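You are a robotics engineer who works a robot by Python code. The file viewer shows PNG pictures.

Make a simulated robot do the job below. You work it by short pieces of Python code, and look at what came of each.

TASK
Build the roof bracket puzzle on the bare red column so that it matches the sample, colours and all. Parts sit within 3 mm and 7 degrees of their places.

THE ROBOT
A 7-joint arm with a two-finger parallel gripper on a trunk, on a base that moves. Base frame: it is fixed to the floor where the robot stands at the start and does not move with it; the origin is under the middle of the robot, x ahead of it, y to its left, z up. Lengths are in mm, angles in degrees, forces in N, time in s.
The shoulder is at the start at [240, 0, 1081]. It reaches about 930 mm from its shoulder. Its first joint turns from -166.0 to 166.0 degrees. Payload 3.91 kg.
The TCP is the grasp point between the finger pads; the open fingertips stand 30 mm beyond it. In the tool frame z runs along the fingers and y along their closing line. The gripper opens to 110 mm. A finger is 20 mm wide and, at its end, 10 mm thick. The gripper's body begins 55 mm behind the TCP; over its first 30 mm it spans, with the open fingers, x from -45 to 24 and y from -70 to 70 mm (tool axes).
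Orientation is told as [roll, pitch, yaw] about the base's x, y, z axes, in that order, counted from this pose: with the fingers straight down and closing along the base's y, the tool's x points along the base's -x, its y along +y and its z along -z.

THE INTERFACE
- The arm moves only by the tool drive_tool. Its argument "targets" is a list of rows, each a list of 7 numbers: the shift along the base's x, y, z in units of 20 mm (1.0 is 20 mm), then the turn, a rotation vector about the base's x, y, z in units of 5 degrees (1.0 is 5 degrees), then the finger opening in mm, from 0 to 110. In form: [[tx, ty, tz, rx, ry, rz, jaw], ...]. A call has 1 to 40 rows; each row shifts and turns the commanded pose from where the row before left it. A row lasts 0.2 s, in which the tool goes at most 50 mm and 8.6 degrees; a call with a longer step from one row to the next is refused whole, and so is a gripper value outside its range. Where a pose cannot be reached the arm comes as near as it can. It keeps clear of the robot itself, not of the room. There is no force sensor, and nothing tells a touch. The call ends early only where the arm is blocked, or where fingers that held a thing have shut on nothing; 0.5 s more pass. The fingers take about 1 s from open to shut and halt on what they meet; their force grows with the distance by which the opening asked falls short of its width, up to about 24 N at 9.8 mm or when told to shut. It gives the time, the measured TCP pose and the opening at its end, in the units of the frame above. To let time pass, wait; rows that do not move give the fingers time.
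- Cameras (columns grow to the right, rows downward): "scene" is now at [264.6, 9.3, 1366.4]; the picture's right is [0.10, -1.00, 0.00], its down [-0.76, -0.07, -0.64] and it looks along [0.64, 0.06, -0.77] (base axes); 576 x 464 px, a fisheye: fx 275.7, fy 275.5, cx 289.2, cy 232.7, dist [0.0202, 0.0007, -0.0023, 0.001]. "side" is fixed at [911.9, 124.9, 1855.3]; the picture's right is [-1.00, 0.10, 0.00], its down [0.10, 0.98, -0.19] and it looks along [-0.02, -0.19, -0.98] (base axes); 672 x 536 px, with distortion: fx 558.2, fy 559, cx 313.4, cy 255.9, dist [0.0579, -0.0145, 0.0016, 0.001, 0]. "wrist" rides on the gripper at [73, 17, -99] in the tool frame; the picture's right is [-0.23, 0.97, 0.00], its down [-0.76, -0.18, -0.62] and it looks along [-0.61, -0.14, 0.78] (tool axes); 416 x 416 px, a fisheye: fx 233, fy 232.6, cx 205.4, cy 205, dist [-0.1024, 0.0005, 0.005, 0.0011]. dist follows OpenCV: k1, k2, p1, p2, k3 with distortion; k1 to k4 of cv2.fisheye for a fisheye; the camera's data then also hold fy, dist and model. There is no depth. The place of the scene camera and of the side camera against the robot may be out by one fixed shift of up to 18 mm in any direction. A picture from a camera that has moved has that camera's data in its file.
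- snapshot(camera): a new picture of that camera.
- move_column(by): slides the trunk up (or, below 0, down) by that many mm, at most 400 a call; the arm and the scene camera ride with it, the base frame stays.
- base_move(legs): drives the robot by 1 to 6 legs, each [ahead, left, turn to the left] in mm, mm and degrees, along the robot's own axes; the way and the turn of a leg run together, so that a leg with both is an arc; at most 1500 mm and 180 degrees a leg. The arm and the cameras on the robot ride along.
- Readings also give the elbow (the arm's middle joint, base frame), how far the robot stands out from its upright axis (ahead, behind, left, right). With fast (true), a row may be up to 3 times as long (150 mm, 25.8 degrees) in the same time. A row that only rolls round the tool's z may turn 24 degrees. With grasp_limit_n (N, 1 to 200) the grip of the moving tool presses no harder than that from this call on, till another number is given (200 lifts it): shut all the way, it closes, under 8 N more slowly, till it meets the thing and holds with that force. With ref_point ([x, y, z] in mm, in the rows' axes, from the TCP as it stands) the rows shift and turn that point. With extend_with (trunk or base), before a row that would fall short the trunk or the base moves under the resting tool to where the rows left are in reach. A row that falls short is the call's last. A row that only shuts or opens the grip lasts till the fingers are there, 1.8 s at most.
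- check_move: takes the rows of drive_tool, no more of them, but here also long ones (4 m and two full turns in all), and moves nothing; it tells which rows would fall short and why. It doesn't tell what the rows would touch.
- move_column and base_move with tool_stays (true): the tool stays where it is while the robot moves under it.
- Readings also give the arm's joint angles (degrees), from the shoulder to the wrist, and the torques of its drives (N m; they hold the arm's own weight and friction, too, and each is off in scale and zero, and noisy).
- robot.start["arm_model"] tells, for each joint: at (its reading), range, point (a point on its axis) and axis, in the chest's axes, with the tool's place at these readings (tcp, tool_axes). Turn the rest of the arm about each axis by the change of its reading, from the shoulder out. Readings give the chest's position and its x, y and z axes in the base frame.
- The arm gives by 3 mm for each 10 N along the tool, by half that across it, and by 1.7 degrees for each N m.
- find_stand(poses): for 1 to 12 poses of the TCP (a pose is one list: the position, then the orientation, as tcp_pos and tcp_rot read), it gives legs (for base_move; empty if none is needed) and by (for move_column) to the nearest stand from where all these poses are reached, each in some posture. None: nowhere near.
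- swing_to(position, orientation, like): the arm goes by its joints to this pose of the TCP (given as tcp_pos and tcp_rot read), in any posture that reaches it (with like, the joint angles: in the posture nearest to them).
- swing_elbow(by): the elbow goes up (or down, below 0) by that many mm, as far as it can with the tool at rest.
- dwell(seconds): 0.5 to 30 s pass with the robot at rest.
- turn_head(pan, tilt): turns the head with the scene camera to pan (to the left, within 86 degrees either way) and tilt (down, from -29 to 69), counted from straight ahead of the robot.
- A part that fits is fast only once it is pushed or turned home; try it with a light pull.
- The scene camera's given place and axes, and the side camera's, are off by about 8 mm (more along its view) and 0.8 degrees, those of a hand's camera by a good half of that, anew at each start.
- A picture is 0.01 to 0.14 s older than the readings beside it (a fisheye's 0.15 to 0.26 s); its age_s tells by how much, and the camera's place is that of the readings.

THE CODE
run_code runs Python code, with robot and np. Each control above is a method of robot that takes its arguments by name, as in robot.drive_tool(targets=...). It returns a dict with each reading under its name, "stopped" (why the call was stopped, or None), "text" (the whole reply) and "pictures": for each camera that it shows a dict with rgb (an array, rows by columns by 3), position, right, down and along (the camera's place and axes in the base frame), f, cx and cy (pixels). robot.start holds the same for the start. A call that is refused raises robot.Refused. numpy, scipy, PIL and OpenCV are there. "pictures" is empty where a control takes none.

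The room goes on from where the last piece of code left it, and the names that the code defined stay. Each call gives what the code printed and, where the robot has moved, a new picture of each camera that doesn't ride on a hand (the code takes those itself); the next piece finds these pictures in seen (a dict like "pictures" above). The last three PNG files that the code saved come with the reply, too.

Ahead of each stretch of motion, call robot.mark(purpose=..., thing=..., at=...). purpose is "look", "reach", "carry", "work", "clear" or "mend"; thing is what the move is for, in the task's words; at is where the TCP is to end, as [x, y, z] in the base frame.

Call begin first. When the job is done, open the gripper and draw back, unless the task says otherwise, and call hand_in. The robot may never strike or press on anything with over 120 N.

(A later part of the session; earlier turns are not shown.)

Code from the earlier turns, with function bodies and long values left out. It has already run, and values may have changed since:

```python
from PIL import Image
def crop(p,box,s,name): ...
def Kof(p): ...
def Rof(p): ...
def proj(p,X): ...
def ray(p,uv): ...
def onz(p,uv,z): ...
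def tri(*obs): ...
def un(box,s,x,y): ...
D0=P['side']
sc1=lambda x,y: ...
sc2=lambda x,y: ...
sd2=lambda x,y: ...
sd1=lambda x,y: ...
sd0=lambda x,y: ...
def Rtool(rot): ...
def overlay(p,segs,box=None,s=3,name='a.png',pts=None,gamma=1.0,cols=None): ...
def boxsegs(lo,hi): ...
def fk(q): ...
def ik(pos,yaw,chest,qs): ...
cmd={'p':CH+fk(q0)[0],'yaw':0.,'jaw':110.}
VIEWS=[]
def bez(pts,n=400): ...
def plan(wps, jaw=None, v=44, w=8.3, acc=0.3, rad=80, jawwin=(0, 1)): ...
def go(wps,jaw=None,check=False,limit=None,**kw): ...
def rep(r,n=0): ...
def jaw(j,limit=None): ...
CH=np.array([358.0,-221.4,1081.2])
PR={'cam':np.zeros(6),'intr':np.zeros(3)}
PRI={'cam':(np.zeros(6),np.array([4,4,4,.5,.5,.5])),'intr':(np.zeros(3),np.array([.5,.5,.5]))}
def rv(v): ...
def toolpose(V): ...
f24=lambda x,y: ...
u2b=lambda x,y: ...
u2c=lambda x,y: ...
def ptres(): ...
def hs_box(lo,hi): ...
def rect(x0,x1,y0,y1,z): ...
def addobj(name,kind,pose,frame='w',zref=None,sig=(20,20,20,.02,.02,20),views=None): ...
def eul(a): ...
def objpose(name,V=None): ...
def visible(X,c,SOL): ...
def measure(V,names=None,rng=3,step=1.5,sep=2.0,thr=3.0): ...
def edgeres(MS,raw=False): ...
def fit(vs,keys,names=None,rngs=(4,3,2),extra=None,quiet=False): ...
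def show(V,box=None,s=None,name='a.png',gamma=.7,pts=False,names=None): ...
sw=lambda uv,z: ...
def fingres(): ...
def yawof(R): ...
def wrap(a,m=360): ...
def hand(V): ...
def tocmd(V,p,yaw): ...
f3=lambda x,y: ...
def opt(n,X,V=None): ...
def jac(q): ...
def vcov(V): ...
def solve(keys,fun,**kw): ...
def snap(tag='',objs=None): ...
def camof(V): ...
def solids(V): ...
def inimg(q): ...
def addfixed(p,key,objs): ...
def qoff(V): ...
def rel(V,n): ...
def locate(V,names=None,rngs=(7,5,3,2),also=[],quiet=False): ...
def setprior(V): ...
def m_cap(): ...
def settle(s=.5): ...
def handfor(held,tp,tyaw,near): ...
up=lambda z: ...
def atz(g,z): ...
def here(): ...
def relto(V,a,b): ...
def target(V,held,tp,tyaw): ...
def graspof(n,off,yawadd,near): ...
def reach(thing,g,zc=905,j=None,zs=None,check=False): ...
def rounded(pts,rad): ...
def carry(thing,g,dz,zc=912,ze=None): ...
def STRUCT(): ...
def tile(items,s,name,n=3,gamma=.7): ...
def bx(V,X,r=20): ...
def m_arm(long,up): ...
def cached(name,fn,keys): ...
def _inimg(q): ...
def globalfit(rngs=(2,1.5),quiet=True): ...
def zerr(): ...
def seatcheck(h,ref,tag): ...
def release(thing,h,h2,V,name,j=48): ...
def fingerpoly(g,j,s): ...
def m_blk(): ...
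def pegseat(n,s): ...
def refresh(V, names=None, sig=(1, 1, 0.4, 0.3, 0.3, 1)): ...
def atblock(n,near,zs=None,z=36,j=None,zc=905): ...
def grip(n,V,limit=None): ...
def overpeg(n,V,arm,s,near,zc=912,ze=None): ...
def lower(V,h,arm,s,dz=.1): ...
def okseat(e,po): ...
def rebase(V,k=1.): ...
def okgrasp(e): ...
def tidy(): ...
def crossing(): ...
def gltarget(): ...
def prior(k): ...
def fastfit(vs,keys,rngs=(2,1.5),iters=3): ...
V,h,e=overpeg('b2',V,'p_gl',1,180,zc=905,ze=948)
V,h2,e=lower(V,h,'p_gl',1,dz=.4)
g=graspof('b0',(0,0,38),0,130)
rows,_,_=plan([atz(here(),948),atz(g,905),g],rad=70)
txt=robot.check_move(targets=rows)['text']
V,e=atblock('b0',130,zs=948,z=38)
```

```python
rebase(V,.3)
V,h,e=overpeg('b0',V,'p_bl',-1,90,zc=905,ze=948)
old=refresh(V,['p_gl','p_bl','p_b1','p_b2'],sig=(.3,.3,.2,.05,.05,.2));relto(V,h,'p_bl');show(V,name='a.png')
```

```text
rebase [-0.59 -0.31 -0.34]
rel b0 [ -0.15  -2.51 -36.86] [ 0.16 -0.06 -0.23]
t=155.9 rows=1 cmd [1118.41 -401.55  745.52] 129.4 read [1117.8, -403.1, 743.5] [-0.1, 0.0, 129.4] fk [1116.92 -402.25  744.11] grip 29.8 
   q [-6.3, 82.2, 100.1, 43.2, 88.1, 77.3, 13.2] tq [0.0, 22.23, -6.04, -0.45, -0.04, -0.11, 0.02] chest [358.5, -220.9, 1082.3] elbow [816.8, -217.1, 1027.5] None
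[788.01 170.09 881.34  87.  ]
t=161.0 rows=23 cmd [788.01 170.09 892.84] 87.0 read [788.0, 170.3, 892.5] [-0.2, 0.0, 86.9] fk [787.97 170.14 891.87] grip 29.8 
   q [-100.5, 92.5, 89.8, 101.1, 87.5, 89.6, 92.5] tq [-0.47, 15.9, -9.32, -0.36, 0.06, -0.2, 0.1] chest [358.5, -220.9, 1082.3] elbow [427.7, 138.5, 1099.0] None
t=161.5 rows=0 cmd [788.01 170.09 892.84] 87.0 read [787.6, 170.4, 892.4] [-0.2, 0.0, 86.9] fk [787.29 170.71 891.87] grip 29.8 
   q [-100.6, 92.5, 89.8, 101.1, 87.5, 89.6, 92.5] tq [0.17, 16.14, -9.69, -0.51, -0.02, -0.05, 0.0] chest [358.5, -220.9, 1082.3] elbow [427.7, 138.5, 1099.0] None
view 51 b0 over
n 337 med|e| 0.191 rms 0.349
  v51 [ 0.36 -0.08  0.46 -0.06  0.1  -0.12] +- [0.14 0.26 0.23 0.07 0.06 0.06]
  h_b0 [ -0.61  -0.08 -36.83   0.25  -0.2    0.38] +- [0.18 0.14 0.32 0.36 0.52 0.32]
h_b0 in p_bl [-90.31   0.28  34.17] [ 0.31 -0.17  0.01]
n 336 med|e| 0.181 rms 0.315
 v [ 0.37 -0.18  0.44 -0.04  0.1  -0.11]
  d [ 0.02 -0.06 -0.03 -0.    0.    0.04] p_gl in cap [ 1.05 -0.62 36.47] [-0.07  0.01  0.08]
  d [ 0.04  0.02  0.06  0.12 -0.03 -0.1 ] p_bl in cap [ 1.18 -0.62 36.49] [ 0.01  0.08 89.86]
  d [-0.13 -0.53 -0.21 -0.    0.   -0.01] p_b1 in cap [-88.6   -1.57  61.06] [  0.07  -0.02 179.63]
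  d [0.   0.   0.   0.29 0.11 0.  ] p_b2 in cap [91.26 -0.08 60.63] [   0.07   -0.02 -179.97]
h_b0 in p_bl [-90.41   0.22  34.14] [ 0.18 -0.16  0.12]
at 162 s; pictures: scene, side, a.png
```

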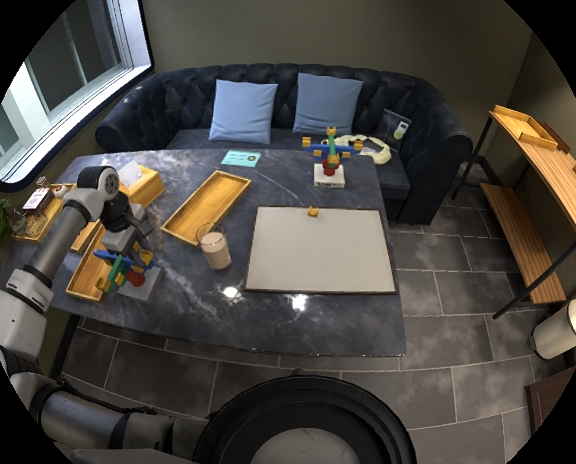

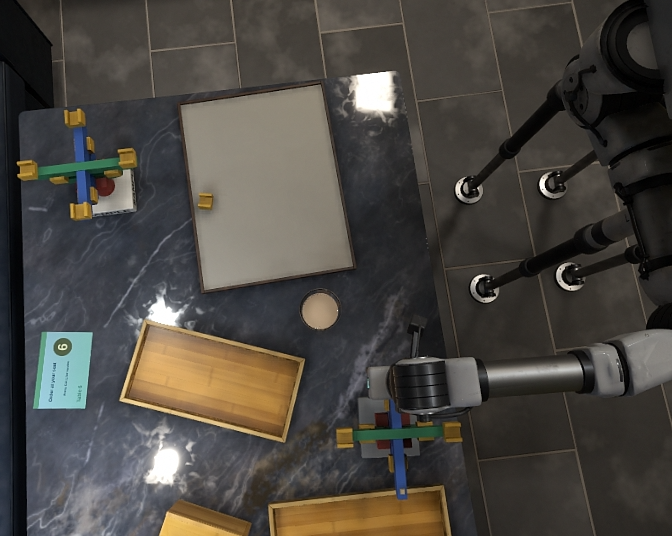

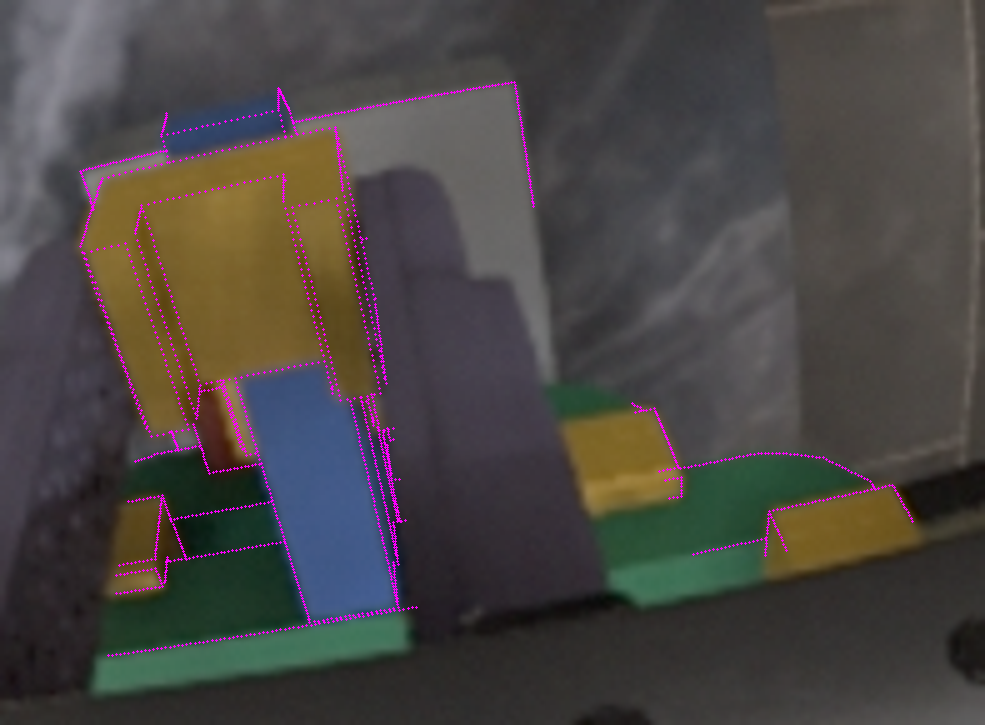

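```python
V,h2,e=lower(V,h,'p_bl',-1,dz=.4)
if okseat(e,90.1):
    V=release("yellow block",h,h2,V,'p_b0',j=44);relto(V,'p_b0','p_bl')
g=graspof('b3',(0,0,36),0,0);print(g,ik(g[:3],g[3],CH,np.array(VIEWS[21]['r']['joint angles'])+[0,0,0,0,0,0,140]))
rows,_,_=plan([atz(here(),948),atz(g,905),g],rad=70);print(robot.check_move(targets=rows)['text'])
```

```text
[788.24 170.41 882.04  86.88]
t=163.1 rows=6 cmd [788.24 170.41 882.44] 86.9 read [789.4, 170.3, 879.5] [-0.2, 0.0, 86.9] fk [788.34 170.65 881.02] grip 29.8 
   q [-100.4, 91.8, 90.8, 101.0, 88.4, 88.8, 92.5] tq [-0.29, 15.94, -9.33, -0.15, 0.02, -0.1, 0.04] chest [358.5, -220.9, 1082.3] elbow [427.1, 139.8, 1092.2] None
t=163.6 rows=0 cmd [788.24 170.41 882.44] 86.9 read [789.3, 170.3, 879.5] [-0.2, 0.0, 86.9] fk [788.38 170.01 881.  ] grip 29.8 
   q [-100.4, 91.8, 90.8, 101.1, 88.4, 88.8, 92.5] tq [0.06, 15.96, -9.83, -0.39, -0.04, -0.08, 0.05] chest [358.5, -220.9, 1082.3] elbow [427.1, 139.8, 1092.2] None
view 52 h_b0 seated
n 294 med|e| 0.194 rms 0.376
  v52 [-0.06  0.57  0.47  0.03  0.1  -0.03] +- [0.12 0.26 0.29 0.07 0.06 0.06]
  h_b0_52 [ -0.8    0.02 -36.52   0.32  -0.27   0.45] +- [0.31 0.16 0.51 0.43 0.92 0.36]
h_b0_52 in p_bl [-90.14  -0.45  23.31] [ 0.28 -0.31  0.19]
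t=164.4 rows=1 cmd [788.24 170.41 882.44] 86.9 read [789.3, 170.3, 879.5] [-0.2, 0.0, 86.9] fk [788.38 170.01 881.  ] grip 44.6 
   q [-100.4, 91.8, 90.8, 101.1, 88.4, 88.8, 92.5] tq [0.36, 15.86, -9.73, -0.43, -0.06, -0.09, 0.07] chest [358.5, -220.9, 1082.3] elbow [427.1, 139.8, 1092.2] None
view 53 p_b0 released
n 287 med|e| 0.167 rms 0.339
  v53 [-0.05  0.63  0.1   0.03  0.07 -0.03] +- [0.12 0.29 0.32 0.07 0.06 0.06]
  p_b0 [788.23 169.85 844.44   0.22  -0.04  87.08] +- [0.27 0.49 0.78 0.57 0.49 0.52]
p_b0 in cap [  1.32 -90.76  59.89] [ 0.23  0.03 89.84]
p_b0 in p_bl [-90.17  -0.34  23.28] [ 0.22 -0.05 -0.02]
[1112.98 -220.49  743.86   -9.75] (array([-28.  ,  84.07, 103.2 ,  56.24,  87.61,  75.75, 161.14]), np.float64(0.0004676534478750494))
every row is in reach
at 164 s; pictures: scene, side, a.png, b.png
```

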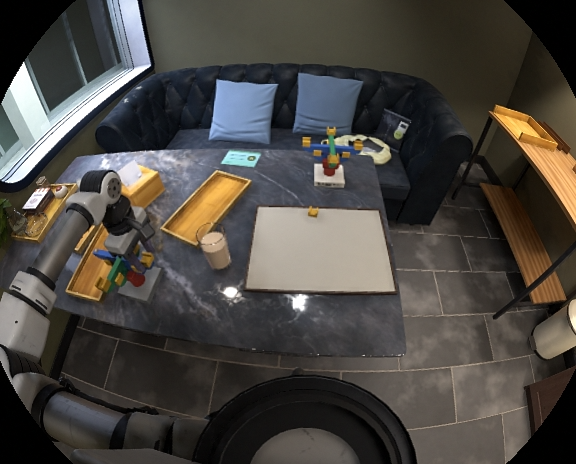

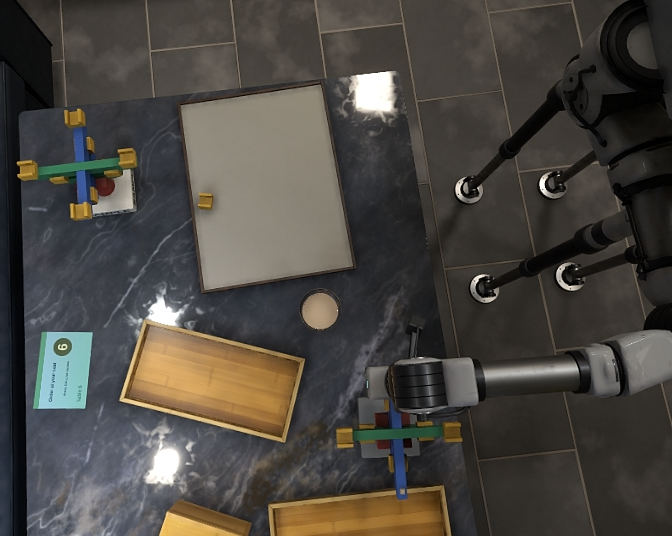

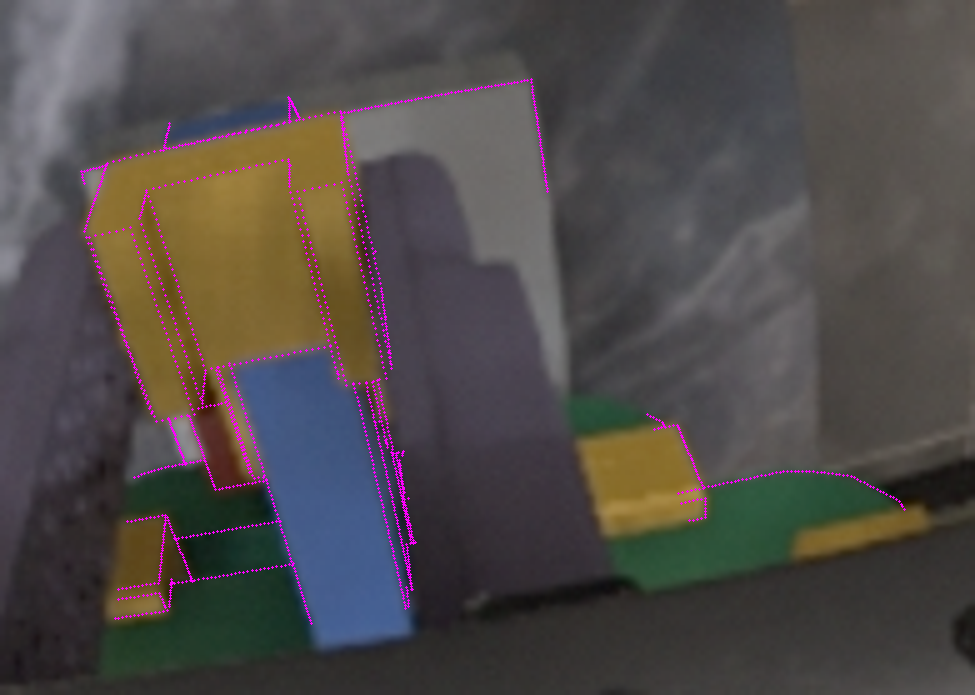

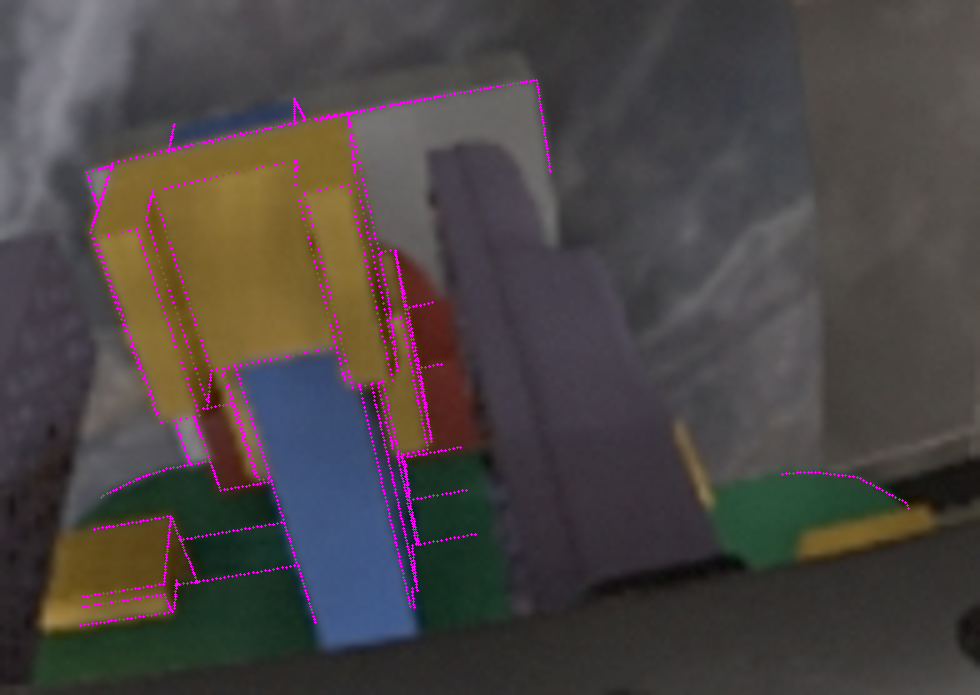

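```python
rebase(V,.5)
V,e=atblock('b3',0,zs=948,z=36)
show(V,name='c.png',box=(0,0,416,280),s=2)
assert okgrasp(e) and len(V['M']['b3'])>60
rebase(V,.3)
V,h,e=overpeg('b3',V,'p_bl',1,90,zc=912,ze=958)
old=refresh(V,['p_gl','p_bl','p_b1','p_b2'],sig=(.3,.3,.2,.05,.05,.2));relto(V,h,'p_bl');show(V,name='a.png')
```

```text
rebase [ 0.07  0.15 -0.91]
[1112.98 -220.49  743.86   -9.75]
t=168.6 rows=19 cmd [1112.98 -220.49  743.86] -9.8 read [1113.5, -220.8, 743.7] [0.0, 0.0, -9.9] fk [1113.87 -219.85  743.47] grip 44.6 
   q [-28.5, 81.0, 97.5, 56.0, 93.4, 78.7, 161.4] tq [0.19, 20.84, -7.47, 0.49, 0.05, -0.16, 0.0] chest [358.5, -220.9, 1082.3] elbow [786.4, -79.2, 1018.4] None
t=169.1 rows=0 cmd [1112.98 -220.49  743.86] -9.8 read [1113.3, -220.7, 743.9] [0.0, 0.0, -9.9] fk [1113.62 -219.36  743.49] grip 44.6 
   q [-28.6, 81.0, 97.5, 56.1, 93.4, 78.7, 161.4] tq [0.33, 21.38, -7.46, 0.51, -0.05, -0.08, 0.02] chest [358.5, -220.9, 1082.3] elbow [785.9, -83.5, 1019.4] None
view 54 at b3
n 115 med|e| 0.109 rms 0.203
  v54 [ 0.    0.01  0.33 -0.    0.01  0.  ] +- [0.6  0.6  0.39 0.08 0.08 0.08]
  b3 [1113.95 -220.66   -0.     -0.      0.    170.3 ] +- [0.63 0.62 0.02 0.02 0.02 0.39]
rel b3 [  0.61  -0.91 -35.89] [  -0.01   -0.05 -179.84]
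rebase [ 0.15  0.25 -0.03]
rel b3 [  0.61  -0.91 -35.89] [  -0.01   -0.05 -179.84]
t=169.9 rows=1 cmd [1113.13 -220.24  743.83] -9.8 read [1113.4, -220.7, 744.1] [0.0, 0.0, -9.9] fk [1113.36 -220.02  743.52] grip 29.6 
   q [-28.6, 81.0, 97.5, 56.2, 93.4, 78.7, 161.4] tq [0.37, 20.8, -7.27, -0.03, -0.05, -0.06, 0.03] chest [358.5, -220.9, 1082.3] elbow [785.0, -82.2, 1019.8] None
[797.01 349.28 880.38  86.9 ]
t=174.9 rows=23 cmd [797.01 349.28 891.88] 86.9 read [796.4, 350.0, 890.2] [-0.2, 0.0, 86.8] fk [797.27 350.19 890.84] grip 29.7 
   q [-88.2, 92.2, 91.4, 57.7, 87.3, 89.9, 123.8] tq [-0.18, 21.39, -8.11, 0.0, -0.02, -0.12, 0.04] chest [358.5, -220.8, 1082.3] elbow [503.1, 137.3, 1093.3] None
t=175.4 rows=0 cmd [797.01 349.28 891.88] 86.9 read [796.5, 349.7, 890.5] [-0.2, 0.1, 86.8] fk [797.45 349.88 890.85] grip 29.7 
   q [-88.2, 92.2, 91.4, 57.7, 87.2, 89.9, 123.8] tq [0.12, 21.55, -7.91, -0.59, -0.07, -0.06, 0.04] chest [358.5, -220.9, 1082.3] elbow [503.1, 137.3, 1093.3] None
view 55 b3 over
n 829 med|e| 0.139 rms 0.288
  v55 [ 0.07  0.37  0.2  -0.03  0.2  -0.1 ] +- [0.07 0.06 0.11 0.04 0.04 0.03]
  h_b3 [   0.38   -0.05  -35.8    -0.16   -0.18 -179.94] +- [0.19 0.14 0.33 0.36 0.49 0.33]
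h_b3 in p_bl [90.71 -0.33 33.74] [ -0.16  -0.32 179.62]
n 821 med|e| 0.127 rms 0.271
 v [-0.41  0.33  0.12 -0.01  0.09 -0.  ]
  d [-0.01 -0.05 -0.09 -0.01  0.    0.12] p_gl in cap [ 1.05 -0.68 36.39] [-0.08  0.02  0.2 ]
  d [-0.26  0.01  0.03 -0.02 -0.    0.14] p_bl in cap [ 0.92 -0.63 36.52] [-0.    0.07 90.  ]
  d [-0.09  0.13  0.02  0.    0.    0.05] p_b1 in cap [-88.7   -1.44  61.07] [  0.07  -0.02 179.68]
  d [-0.19 -0.13 -0.06 -0.    0.    0.01] p_b2 in cap [91.08 -0.21 60.57] [   0.07   -0.02 -179.96]
h_b3 in p_bl [90.67 -0.41 33.62] [ -0.07  -0.3  179.58]
at 175 s; pictures: scene, side, c.png, a.png
```

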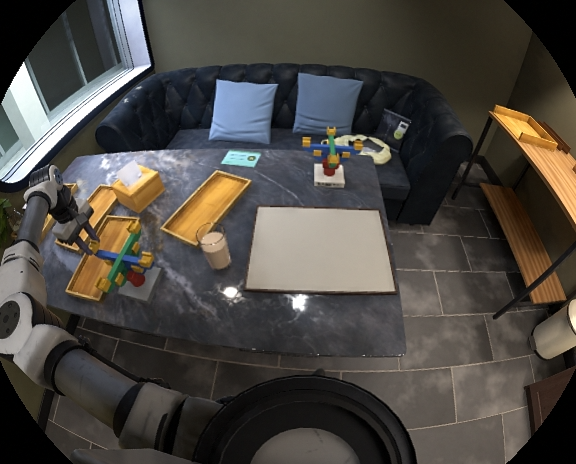

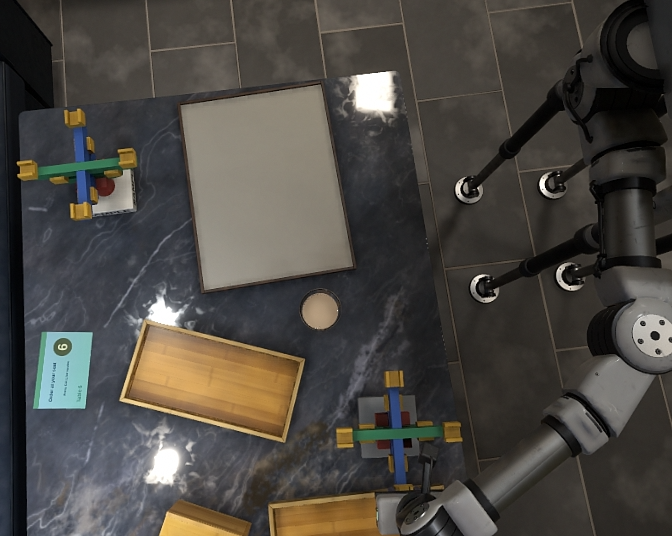

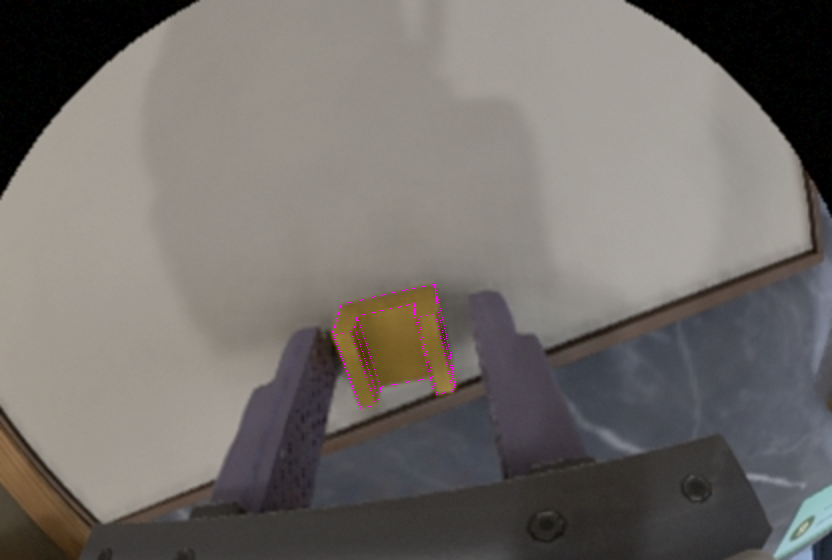

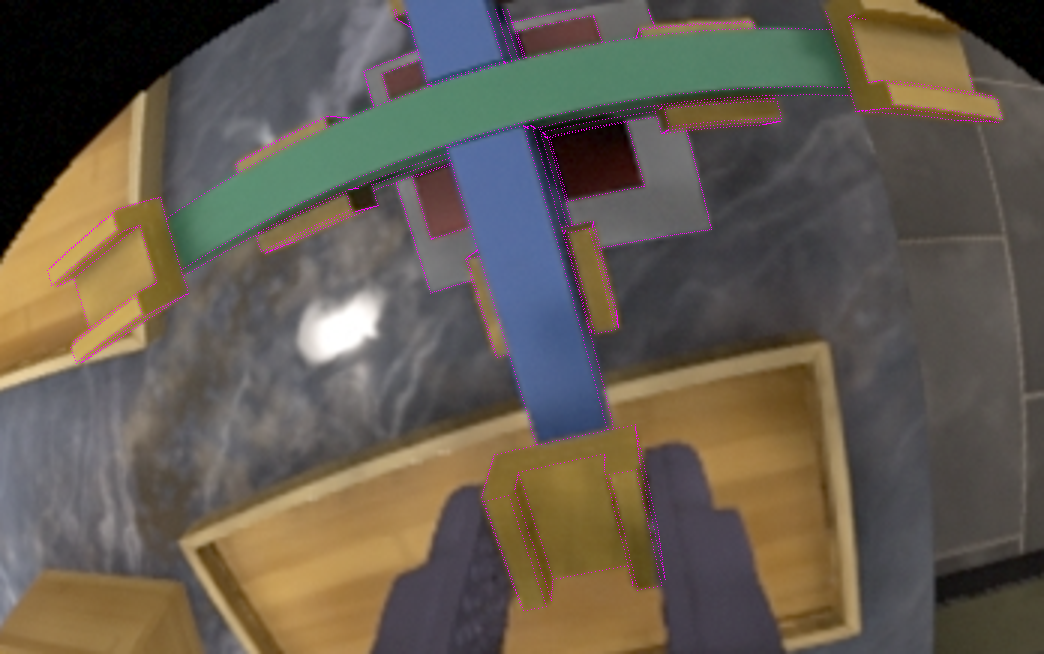

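```python
V,h2,e=lower(V,h,'p_bl',1,dz=.4)
if okseat(e,90.1):
    V=release("yellow block",h,h2,V,'p_b3',j=70);relto(V,'p_b3','p_bl')
fin=np.array([700,270,1030,cmd['yaw']])
rows,_,_=plan([atz(here(),990),fin],rad=60);print(robot.check_move(targets=rows)['text'])
```

```text
[796.58 348.71 881.59  87.32]
t=176.8 rows=6 cmd [796.58 348.71 881.99] 87.3 read [797.3, 348.9, 883.5] [-0.1, 0.1, 87.3] fk [796.83 348.86 882.38] grip 29.7 
   q [-88.4, 91.6, 91.8, 58.2, 87.6, 89.3, 123.0] tq [-0.24, 20.55, -7.61, -0.07, -0.06, -0.12, 0.04] chest [358.6, -220.8, 1082.3] elbow [502.1, 139.4, 1091.3] None
t=177.3 rows=0 cmd [796.58 348.71 881.99] 87.3 read [797.1, 348.9, 883.5] [-0.1, 0.1, 87.3] fk [796.83 348.86 882.38] grip 29.7 
   q [-88.4, 91.6, 91.8, 58.2, 87.6, 89.3, 123.0] tq [0.1, 21.3, -7.96, -0.17, -0.11, -0.02, 0.03] chest [358.5, -220.9, 1082.3] elbow [502.1, 139.4, 1091.3] None
view 56 h_b3 seated
n 851 med|e| 0.118 rms 0.285
  v56 [ 0.01  0.1  -0.04 -0.13 -0.    0.03] +- [0.06 0.05 0.1  0.04 0.04 0.03]
  h_b3_56 [   0.34   -0.03  -35.75   -0.28   -0.27 -180.02] +- [0.27 0.16 0.51 0.44 0.63 0.38]
h_b3_56 in p_bl [89.53 -0.46 25.41] [  -0.2    -0.48 -179.96]
every row is in reach
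at 177 s; pictures: scene, side, a.png
```

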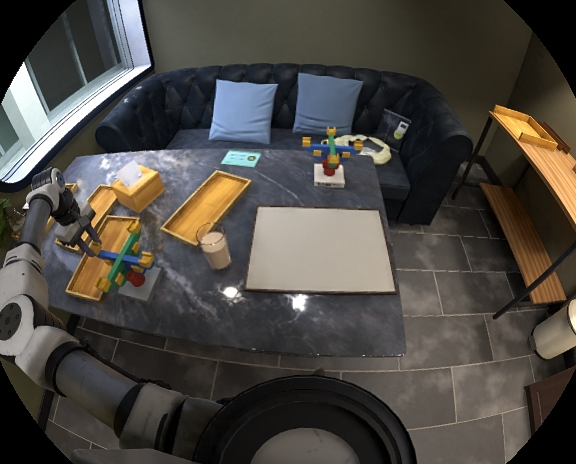

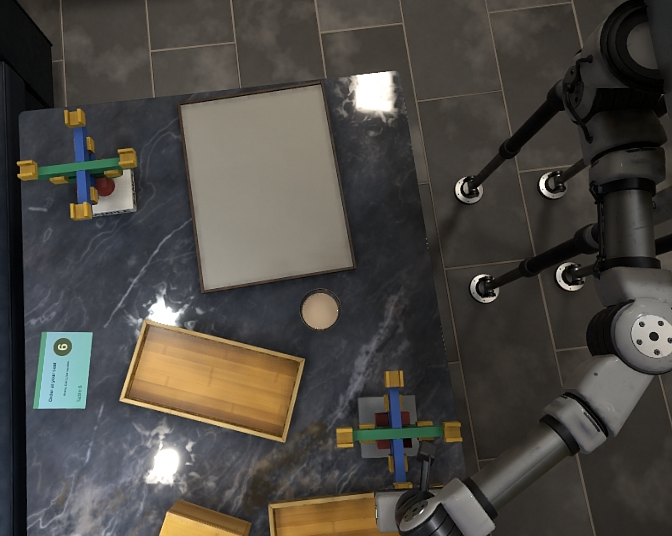

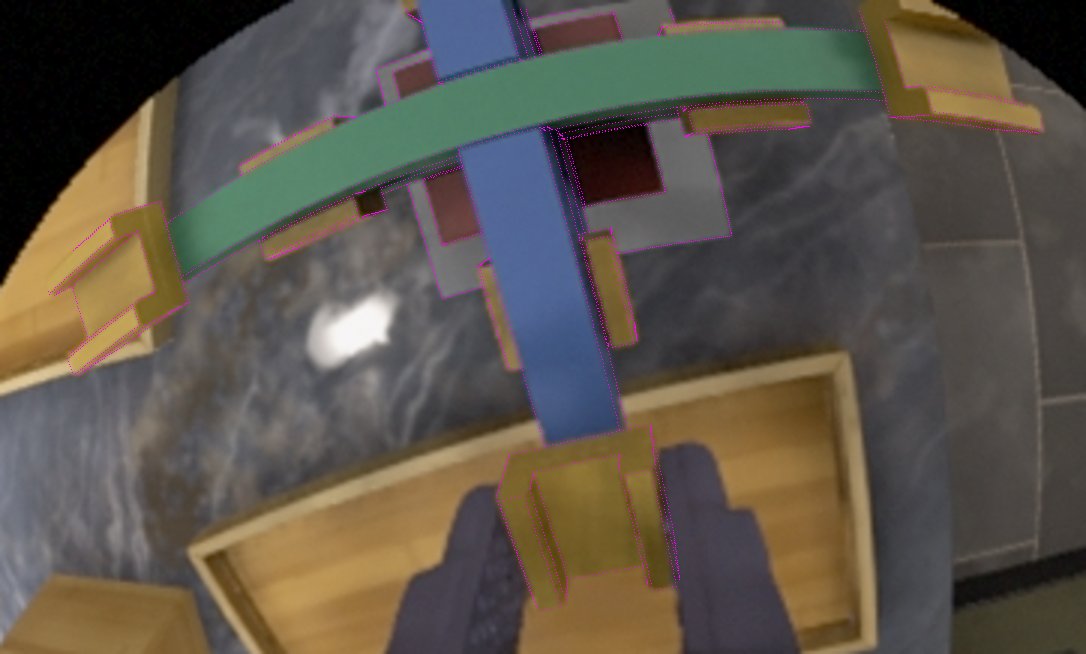

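```python
tp,ty=pegseat('p_bl',1);g=target(V,h2,tp,ty)+up(.6);g[3]=cmd['yaw'];g[:2]=.7*g[:2]+.3*cmd['p'][:2]
go([g],v=9)
V=release("yellow block",h,h2,V,'p_b3',j=60);e=relto(V,'p_b3','p_bl')
fin=np.array([745,295,1020,cmd['yaw']])
robot.mark(purpose="clear",thing="roof bracket puzzle",at=fin[:3].tolist())
go([atz(here(),995),fin],rad=60,jaw=110,jawwin=(.3,1));settle()
V=snap('final',STRUCT());fit([V['i']],['v%d'%V['i']]);old=refresh(V,sig=(1.5,1.5,1,.5,.5,2));show(V,name='a.png');crop(V['pic'],(0,0,416,280),3,'c.png')
```

```text
t=177.8 rows=1 cmd [796.28 349.11 880.51] 87.3 read [796.5, 348.4, 880.5] [-0.1, 0.1, 87.3] fk [796.87 348.86 879.79] grip 29.7 
   q [-88.4, 91.4, 91.9, 58.2, 87.7, 89.1, 123.0] tq [0.12, 21.12, -7.98, -0.36, -0.08, -0.11, 0.03] chest [358.5, -220.9, 1082.3] elbow [501.6, 137.5, 1088.1] None
t=178.5 rows=1 cmd [796.28 349.11 880.51] 87.3 read [796.5, 348.4, 880.5] [-0.1, 0.1, 87.3] fk [797.05 348.55 879.8 ] grip 59.7 
   q [-88.4, 91.4, 91.9, 58.2, 87.6, 89.1, 123.0] tq [0.3, 21.45, -7.96, -0.54, -0.05, -0.07, 0.07] chest [358.5, -220.9, 1082.3] elbow [501.6, 137.5, 1088.1] None
view 57 p_b3 released
n 856 med|e| 0.112 rms 0.25
  v57 [-0.14  0.69  0.25 -0.13  0.03  0.03] +- [0.06 0.05 0.1  0.04 0.04 0.03]
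  p_b3 [796.7  349.08 845.09   0.08  -0.05 -92.78] +- [0.28 0.4  0.92 0.54 0.4  0.45]
p_b3 in cap [ 1.15 88.67 60.3 ] [  0.07  -0.13 -90.02]
p_b3 in p_bl [89.26 -0.24 23.9 ] [  0.06  -0.05 179.97]
t=180.5 rows=8 cmd [ 745.  295. 1020.] 87.3 read [745.1, 293.2, 1019.0] [-0.2, -0.1, 87.3] fk [ 745.44  293.76 1019.59] grip 109.7 
   q [-100.4, 101.3, 82.2, 77.2, 80.5, 99.8, 114.3] tq [0.32, 18.66, -8.81, -1.35, -0.09, -0.01, 0.11] chest [358.4, -220.9, 1082.3] elbow [426.5, 131.9, 1159.5] None
t=181.0 rows=0 cmd [ 745.  295. 1020.] 87.3 read [745.2, 293.4, 1018.8] [-0.1, 0.1, 87.3] fk [ 745.55  294.15 1019.77] grip 109.7 
   q [-100.3, 101.3, 82.2, 77.0, 80.5, 99.9, 114.4] tq [0.51, 18.34, -8.37, -1.27, -0.04, -0.07, 0.1] chest [358.5, -220.9, 1082.3] elbow [433.1, 129.5, 1154.6] None
view 58 final
n 369 med|e| 0.185 rms 0.32
  v58 [ 0.38  0.28  0.27 -0.03  0.02  0.05] +- [0.22 0.25 0.31 0.06 0.06 0.05]
n 364 med|e| 0.138 rms 0.281
 v [ 0.29  0.14 -0.05 -0.01 -0.    0.01]
  d [ 0.    0.    0.   -0.04  0.01  0.  ] p_gs in cap [ 0.53 -0.28  0.18] [-0.07  0.02 -0.09]
  d [-1.27  0.04 -0.11 -0.14  0.02  1.26] p_bs in cap [-1.06 -0.55  0.07] [-0.07  0.09 91.19]
  d [ 0.78 -0.04  0.06  0.01 -0.05 -0.05] p_b7 in cap [  0.74 -50.32  24.34] [ 0.02  0.07 89.88]
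  d [-0.06  0.14  0.    0.01 -0.03 -0.03] p_b4 in cap [50.45 -0.47 24.35] [   0.08   -0.01 -179.94]
  d [ 0.1  -0.01  0.01  0.01  0.   -0.32] p_b6 in cap [ 0.71 49.4  24.05] [ 0.02  0.07 89.51]
  d [-0.    0.   -0.   -0.    0.01 -0.  ] p_b5 in cap [-49.88   0.01  24.32] [  0.07  -0.02 179.55]
  d [-0.09  0.    0.19 -0.43 -0.05 -0.  ] p_bl in cap [ 0.83 -0.63 36.71] [-0.43  0.03 90.  ]
  d [-0.01 -0.17  0.05  0.02  0.   -0.28] p_gl in cap [ 1.05 -0.84 36.43] [-0.06  0.02 -0.08]
  d [-0.06  0.   -0.03  0.   -0.04 -0.19] p_b1 in cap [-88.76  -1.44  61.04] [  0.08  -0.06 179.49]
  d [-0.23 -0.17 -0.04 -0.01  0.09 -0.02] p_b2 in cap [90.86 -0.4  60.53] [   0.06    0.08 -179.98]
  d [ 0.09 -0.11  0.06 -0.25  0.11 -0.48] p_b0 in cap [  1.41 -90.87  59.95] [-0.02  0.14 89.36]
  d [ 0.06 -0.38 -0.06 -0.1   0.14 -0.55] p_b3 in cap [ 1.22 88.29 60.24] [ -0.03   0.02 -90.57]
at 181 s; pictures: scene, side, b.png, a.png, c.png
```

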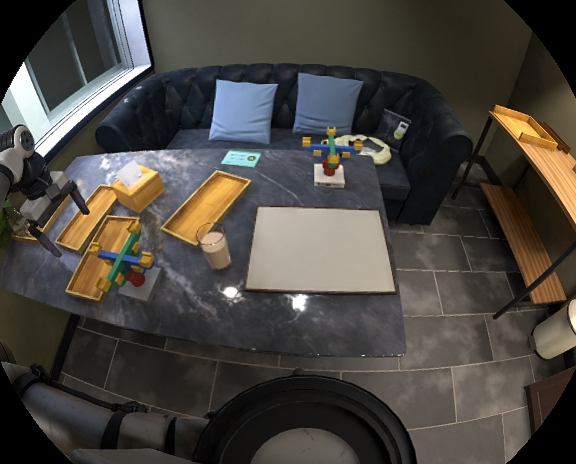

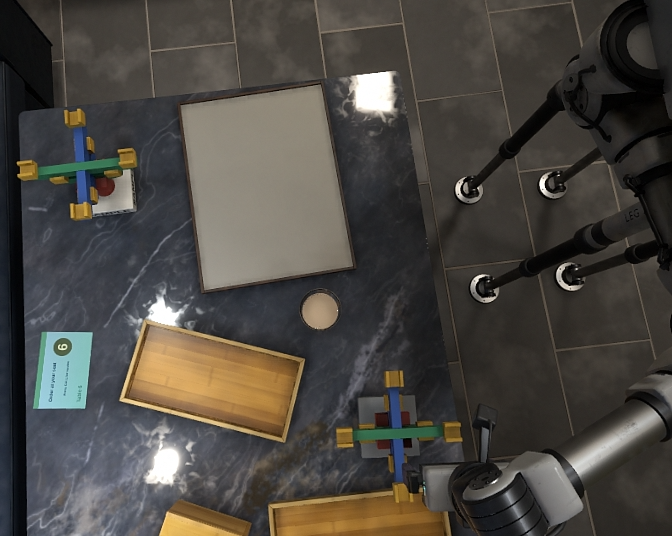

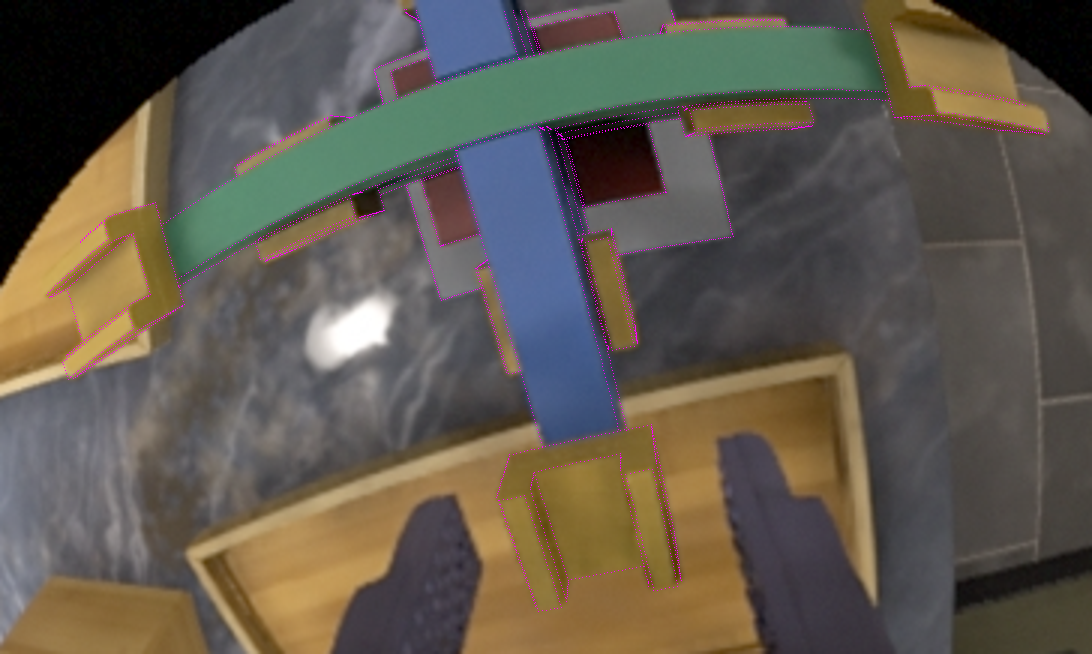

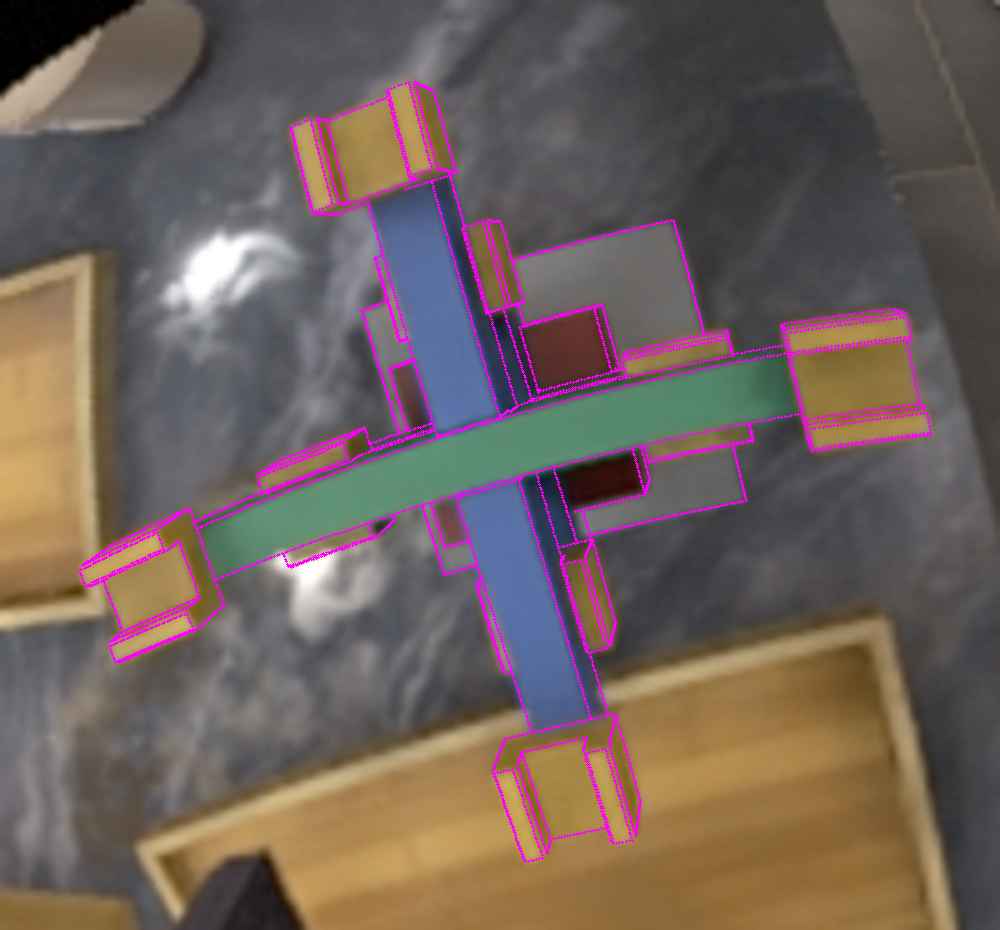

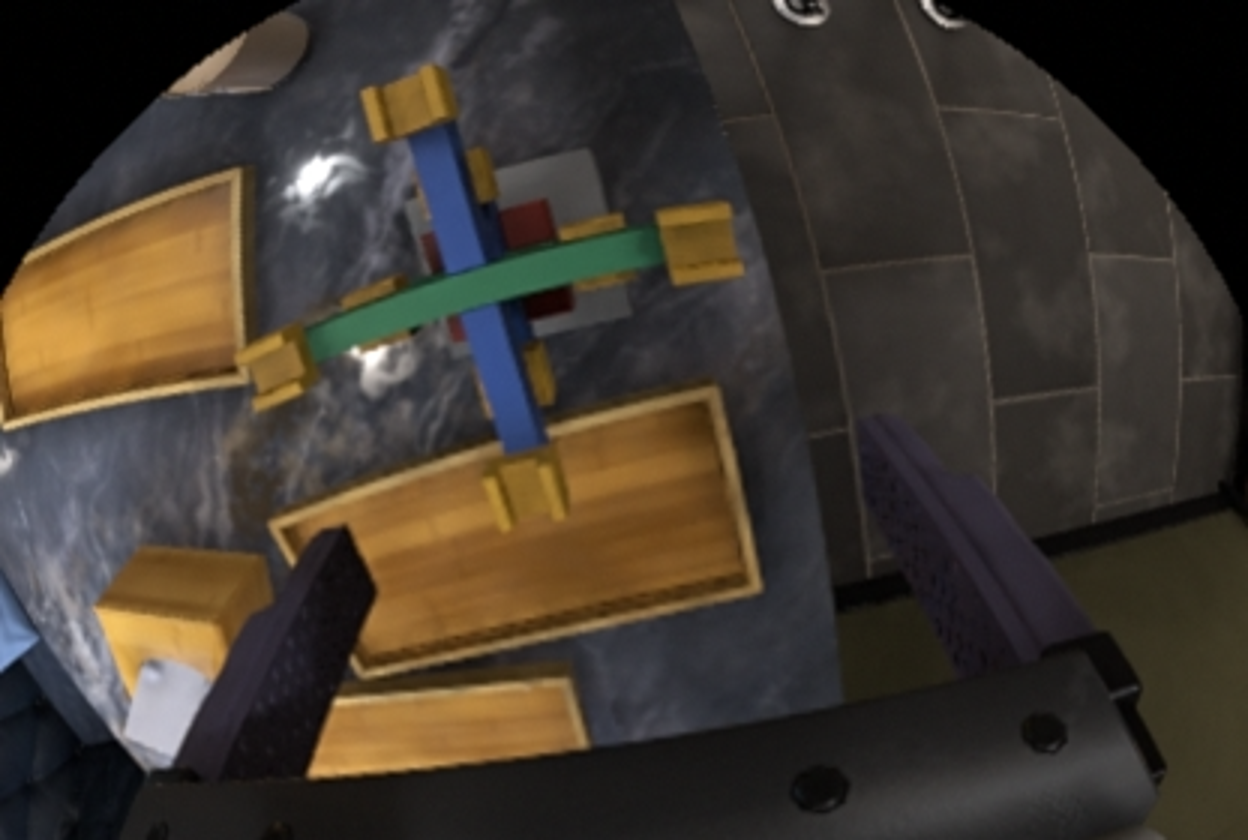

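```python
PR['p_bs']=old['p_bs'].copy();PR['p_b7']=old['p_b7'].copy()
top=['p_bl','p_gl','p_b0','p_b1','p_b2','p_b3','p_b4','p_b5','p_b6','p_b7']
for n in top:PRI[n]=(PR[n]*[1,1,1,0,0,1],np.array([2,2,2,.4,.4,2]))
vs=[53,55,56,57,58];sd=fastfit(vs,top+['v%d'%i for i in vs])
nom=dict(p_gs=(0,0,0),p_bs=(0,0,0),p_b7=(0,-50,24),p_b6=(0,50,24),p_b4=(50,0,24),p_b5=(-50,0,24),p_bl=(0,0,36),p_gl=(0,0,36),p_b0=(0,-90,60),p_b3=(0,90,60),p_b1=(-90,0,60),p_b2=(90,0,60))
pc,Rc=objpose('cap')
for n,x in nom.items():
    d=Rc.T@(PR[n][:3]-pc)-x;print(n,d,'|d|=%.1f'%np.linalg.norm(d),'yaw %.1f'%wrap(PR[n][5]-PR['cap'][5],90))
Df=seen['side'];Sf=seen['scene']
Image.fromarray(np.hstack([overlay(D0,[],(5,95,155,245),4,None),overlay(Df,[],(5,95,155,245),4,None),overlay(Df,[],(325,360,475,510),4,None)])).save('a.png')
Image.fromarray(np.hstack([overlay(Sf,[],(285,110,385,210),7,None),overlay(Sf,[],(75,210,175,310),7,None)])).save('b.png')
```

```text
n 3235 0.118 0.236
p_gs [ 0.53 -0.28  0.18] |d|=0.6 yaw -0.1
p_bs [ 0.21 -0.53  0.18] |d|=0.6 yaw -0.1
p_b7 [ 0.71 -0.51  0.15] |d|=0.9 yaw 0.6
p_b6 [ 0.7  -0.66  0.49] |d|=1.1 yaw -0.5
p_b4 [ 0.37 -0.64 -0.03] |d|=0.7 yaw -0.8
p_b5 [-0.1  -0.69  0.38] |d|=0.8 yaw -0.1
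p_bl [ 1.1  -0.64  0.69] |d|=1.4 yaw 0.0
p_gl [ 0.77 -0.98 -0.25] |d|=1.3 yaw 0.1
p_b0 [ 1.19 -1.14  0.12] |d|=1.7 yaw -0.2
p_b3 [ 1.23 -1.35 -0.13] |d|=1.8 yaw -0.1
p_b1 [ 1.22 -1.49  0.97] |d|=2.2 yaw -0.1
p_b2 [ 1.07 -0.46  0.38] |d|=1.2 yaw -0.1
at 181 s; pictures: a.png, b.png
```

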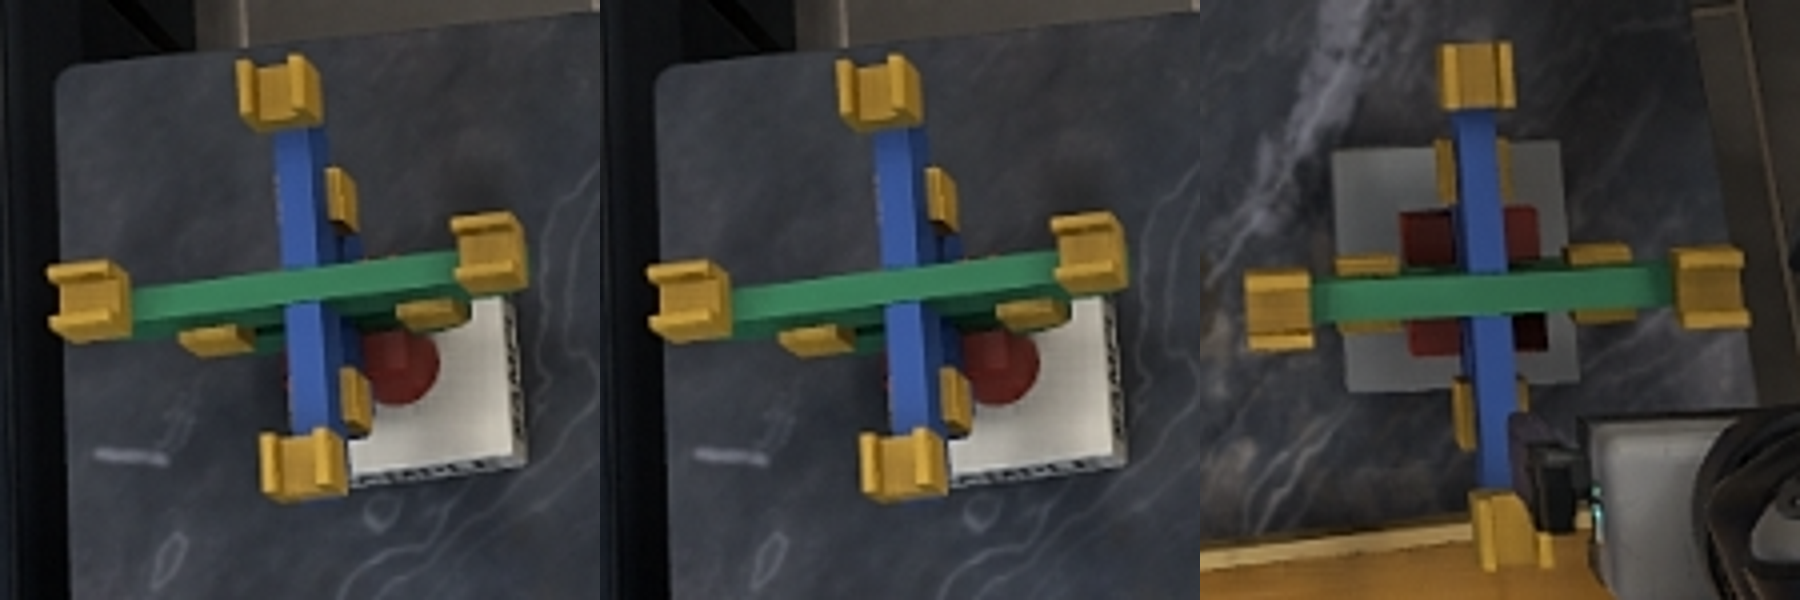

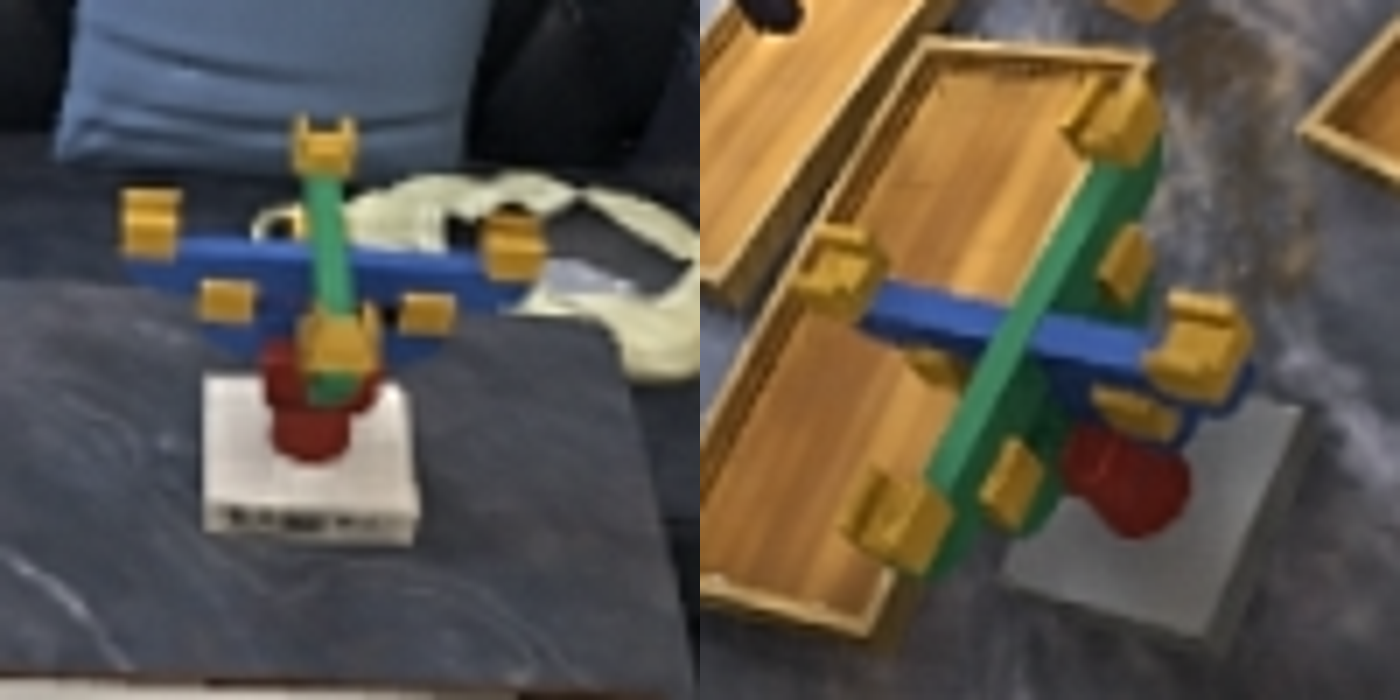

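Request:
hand_in()

```text
Handed in.
```

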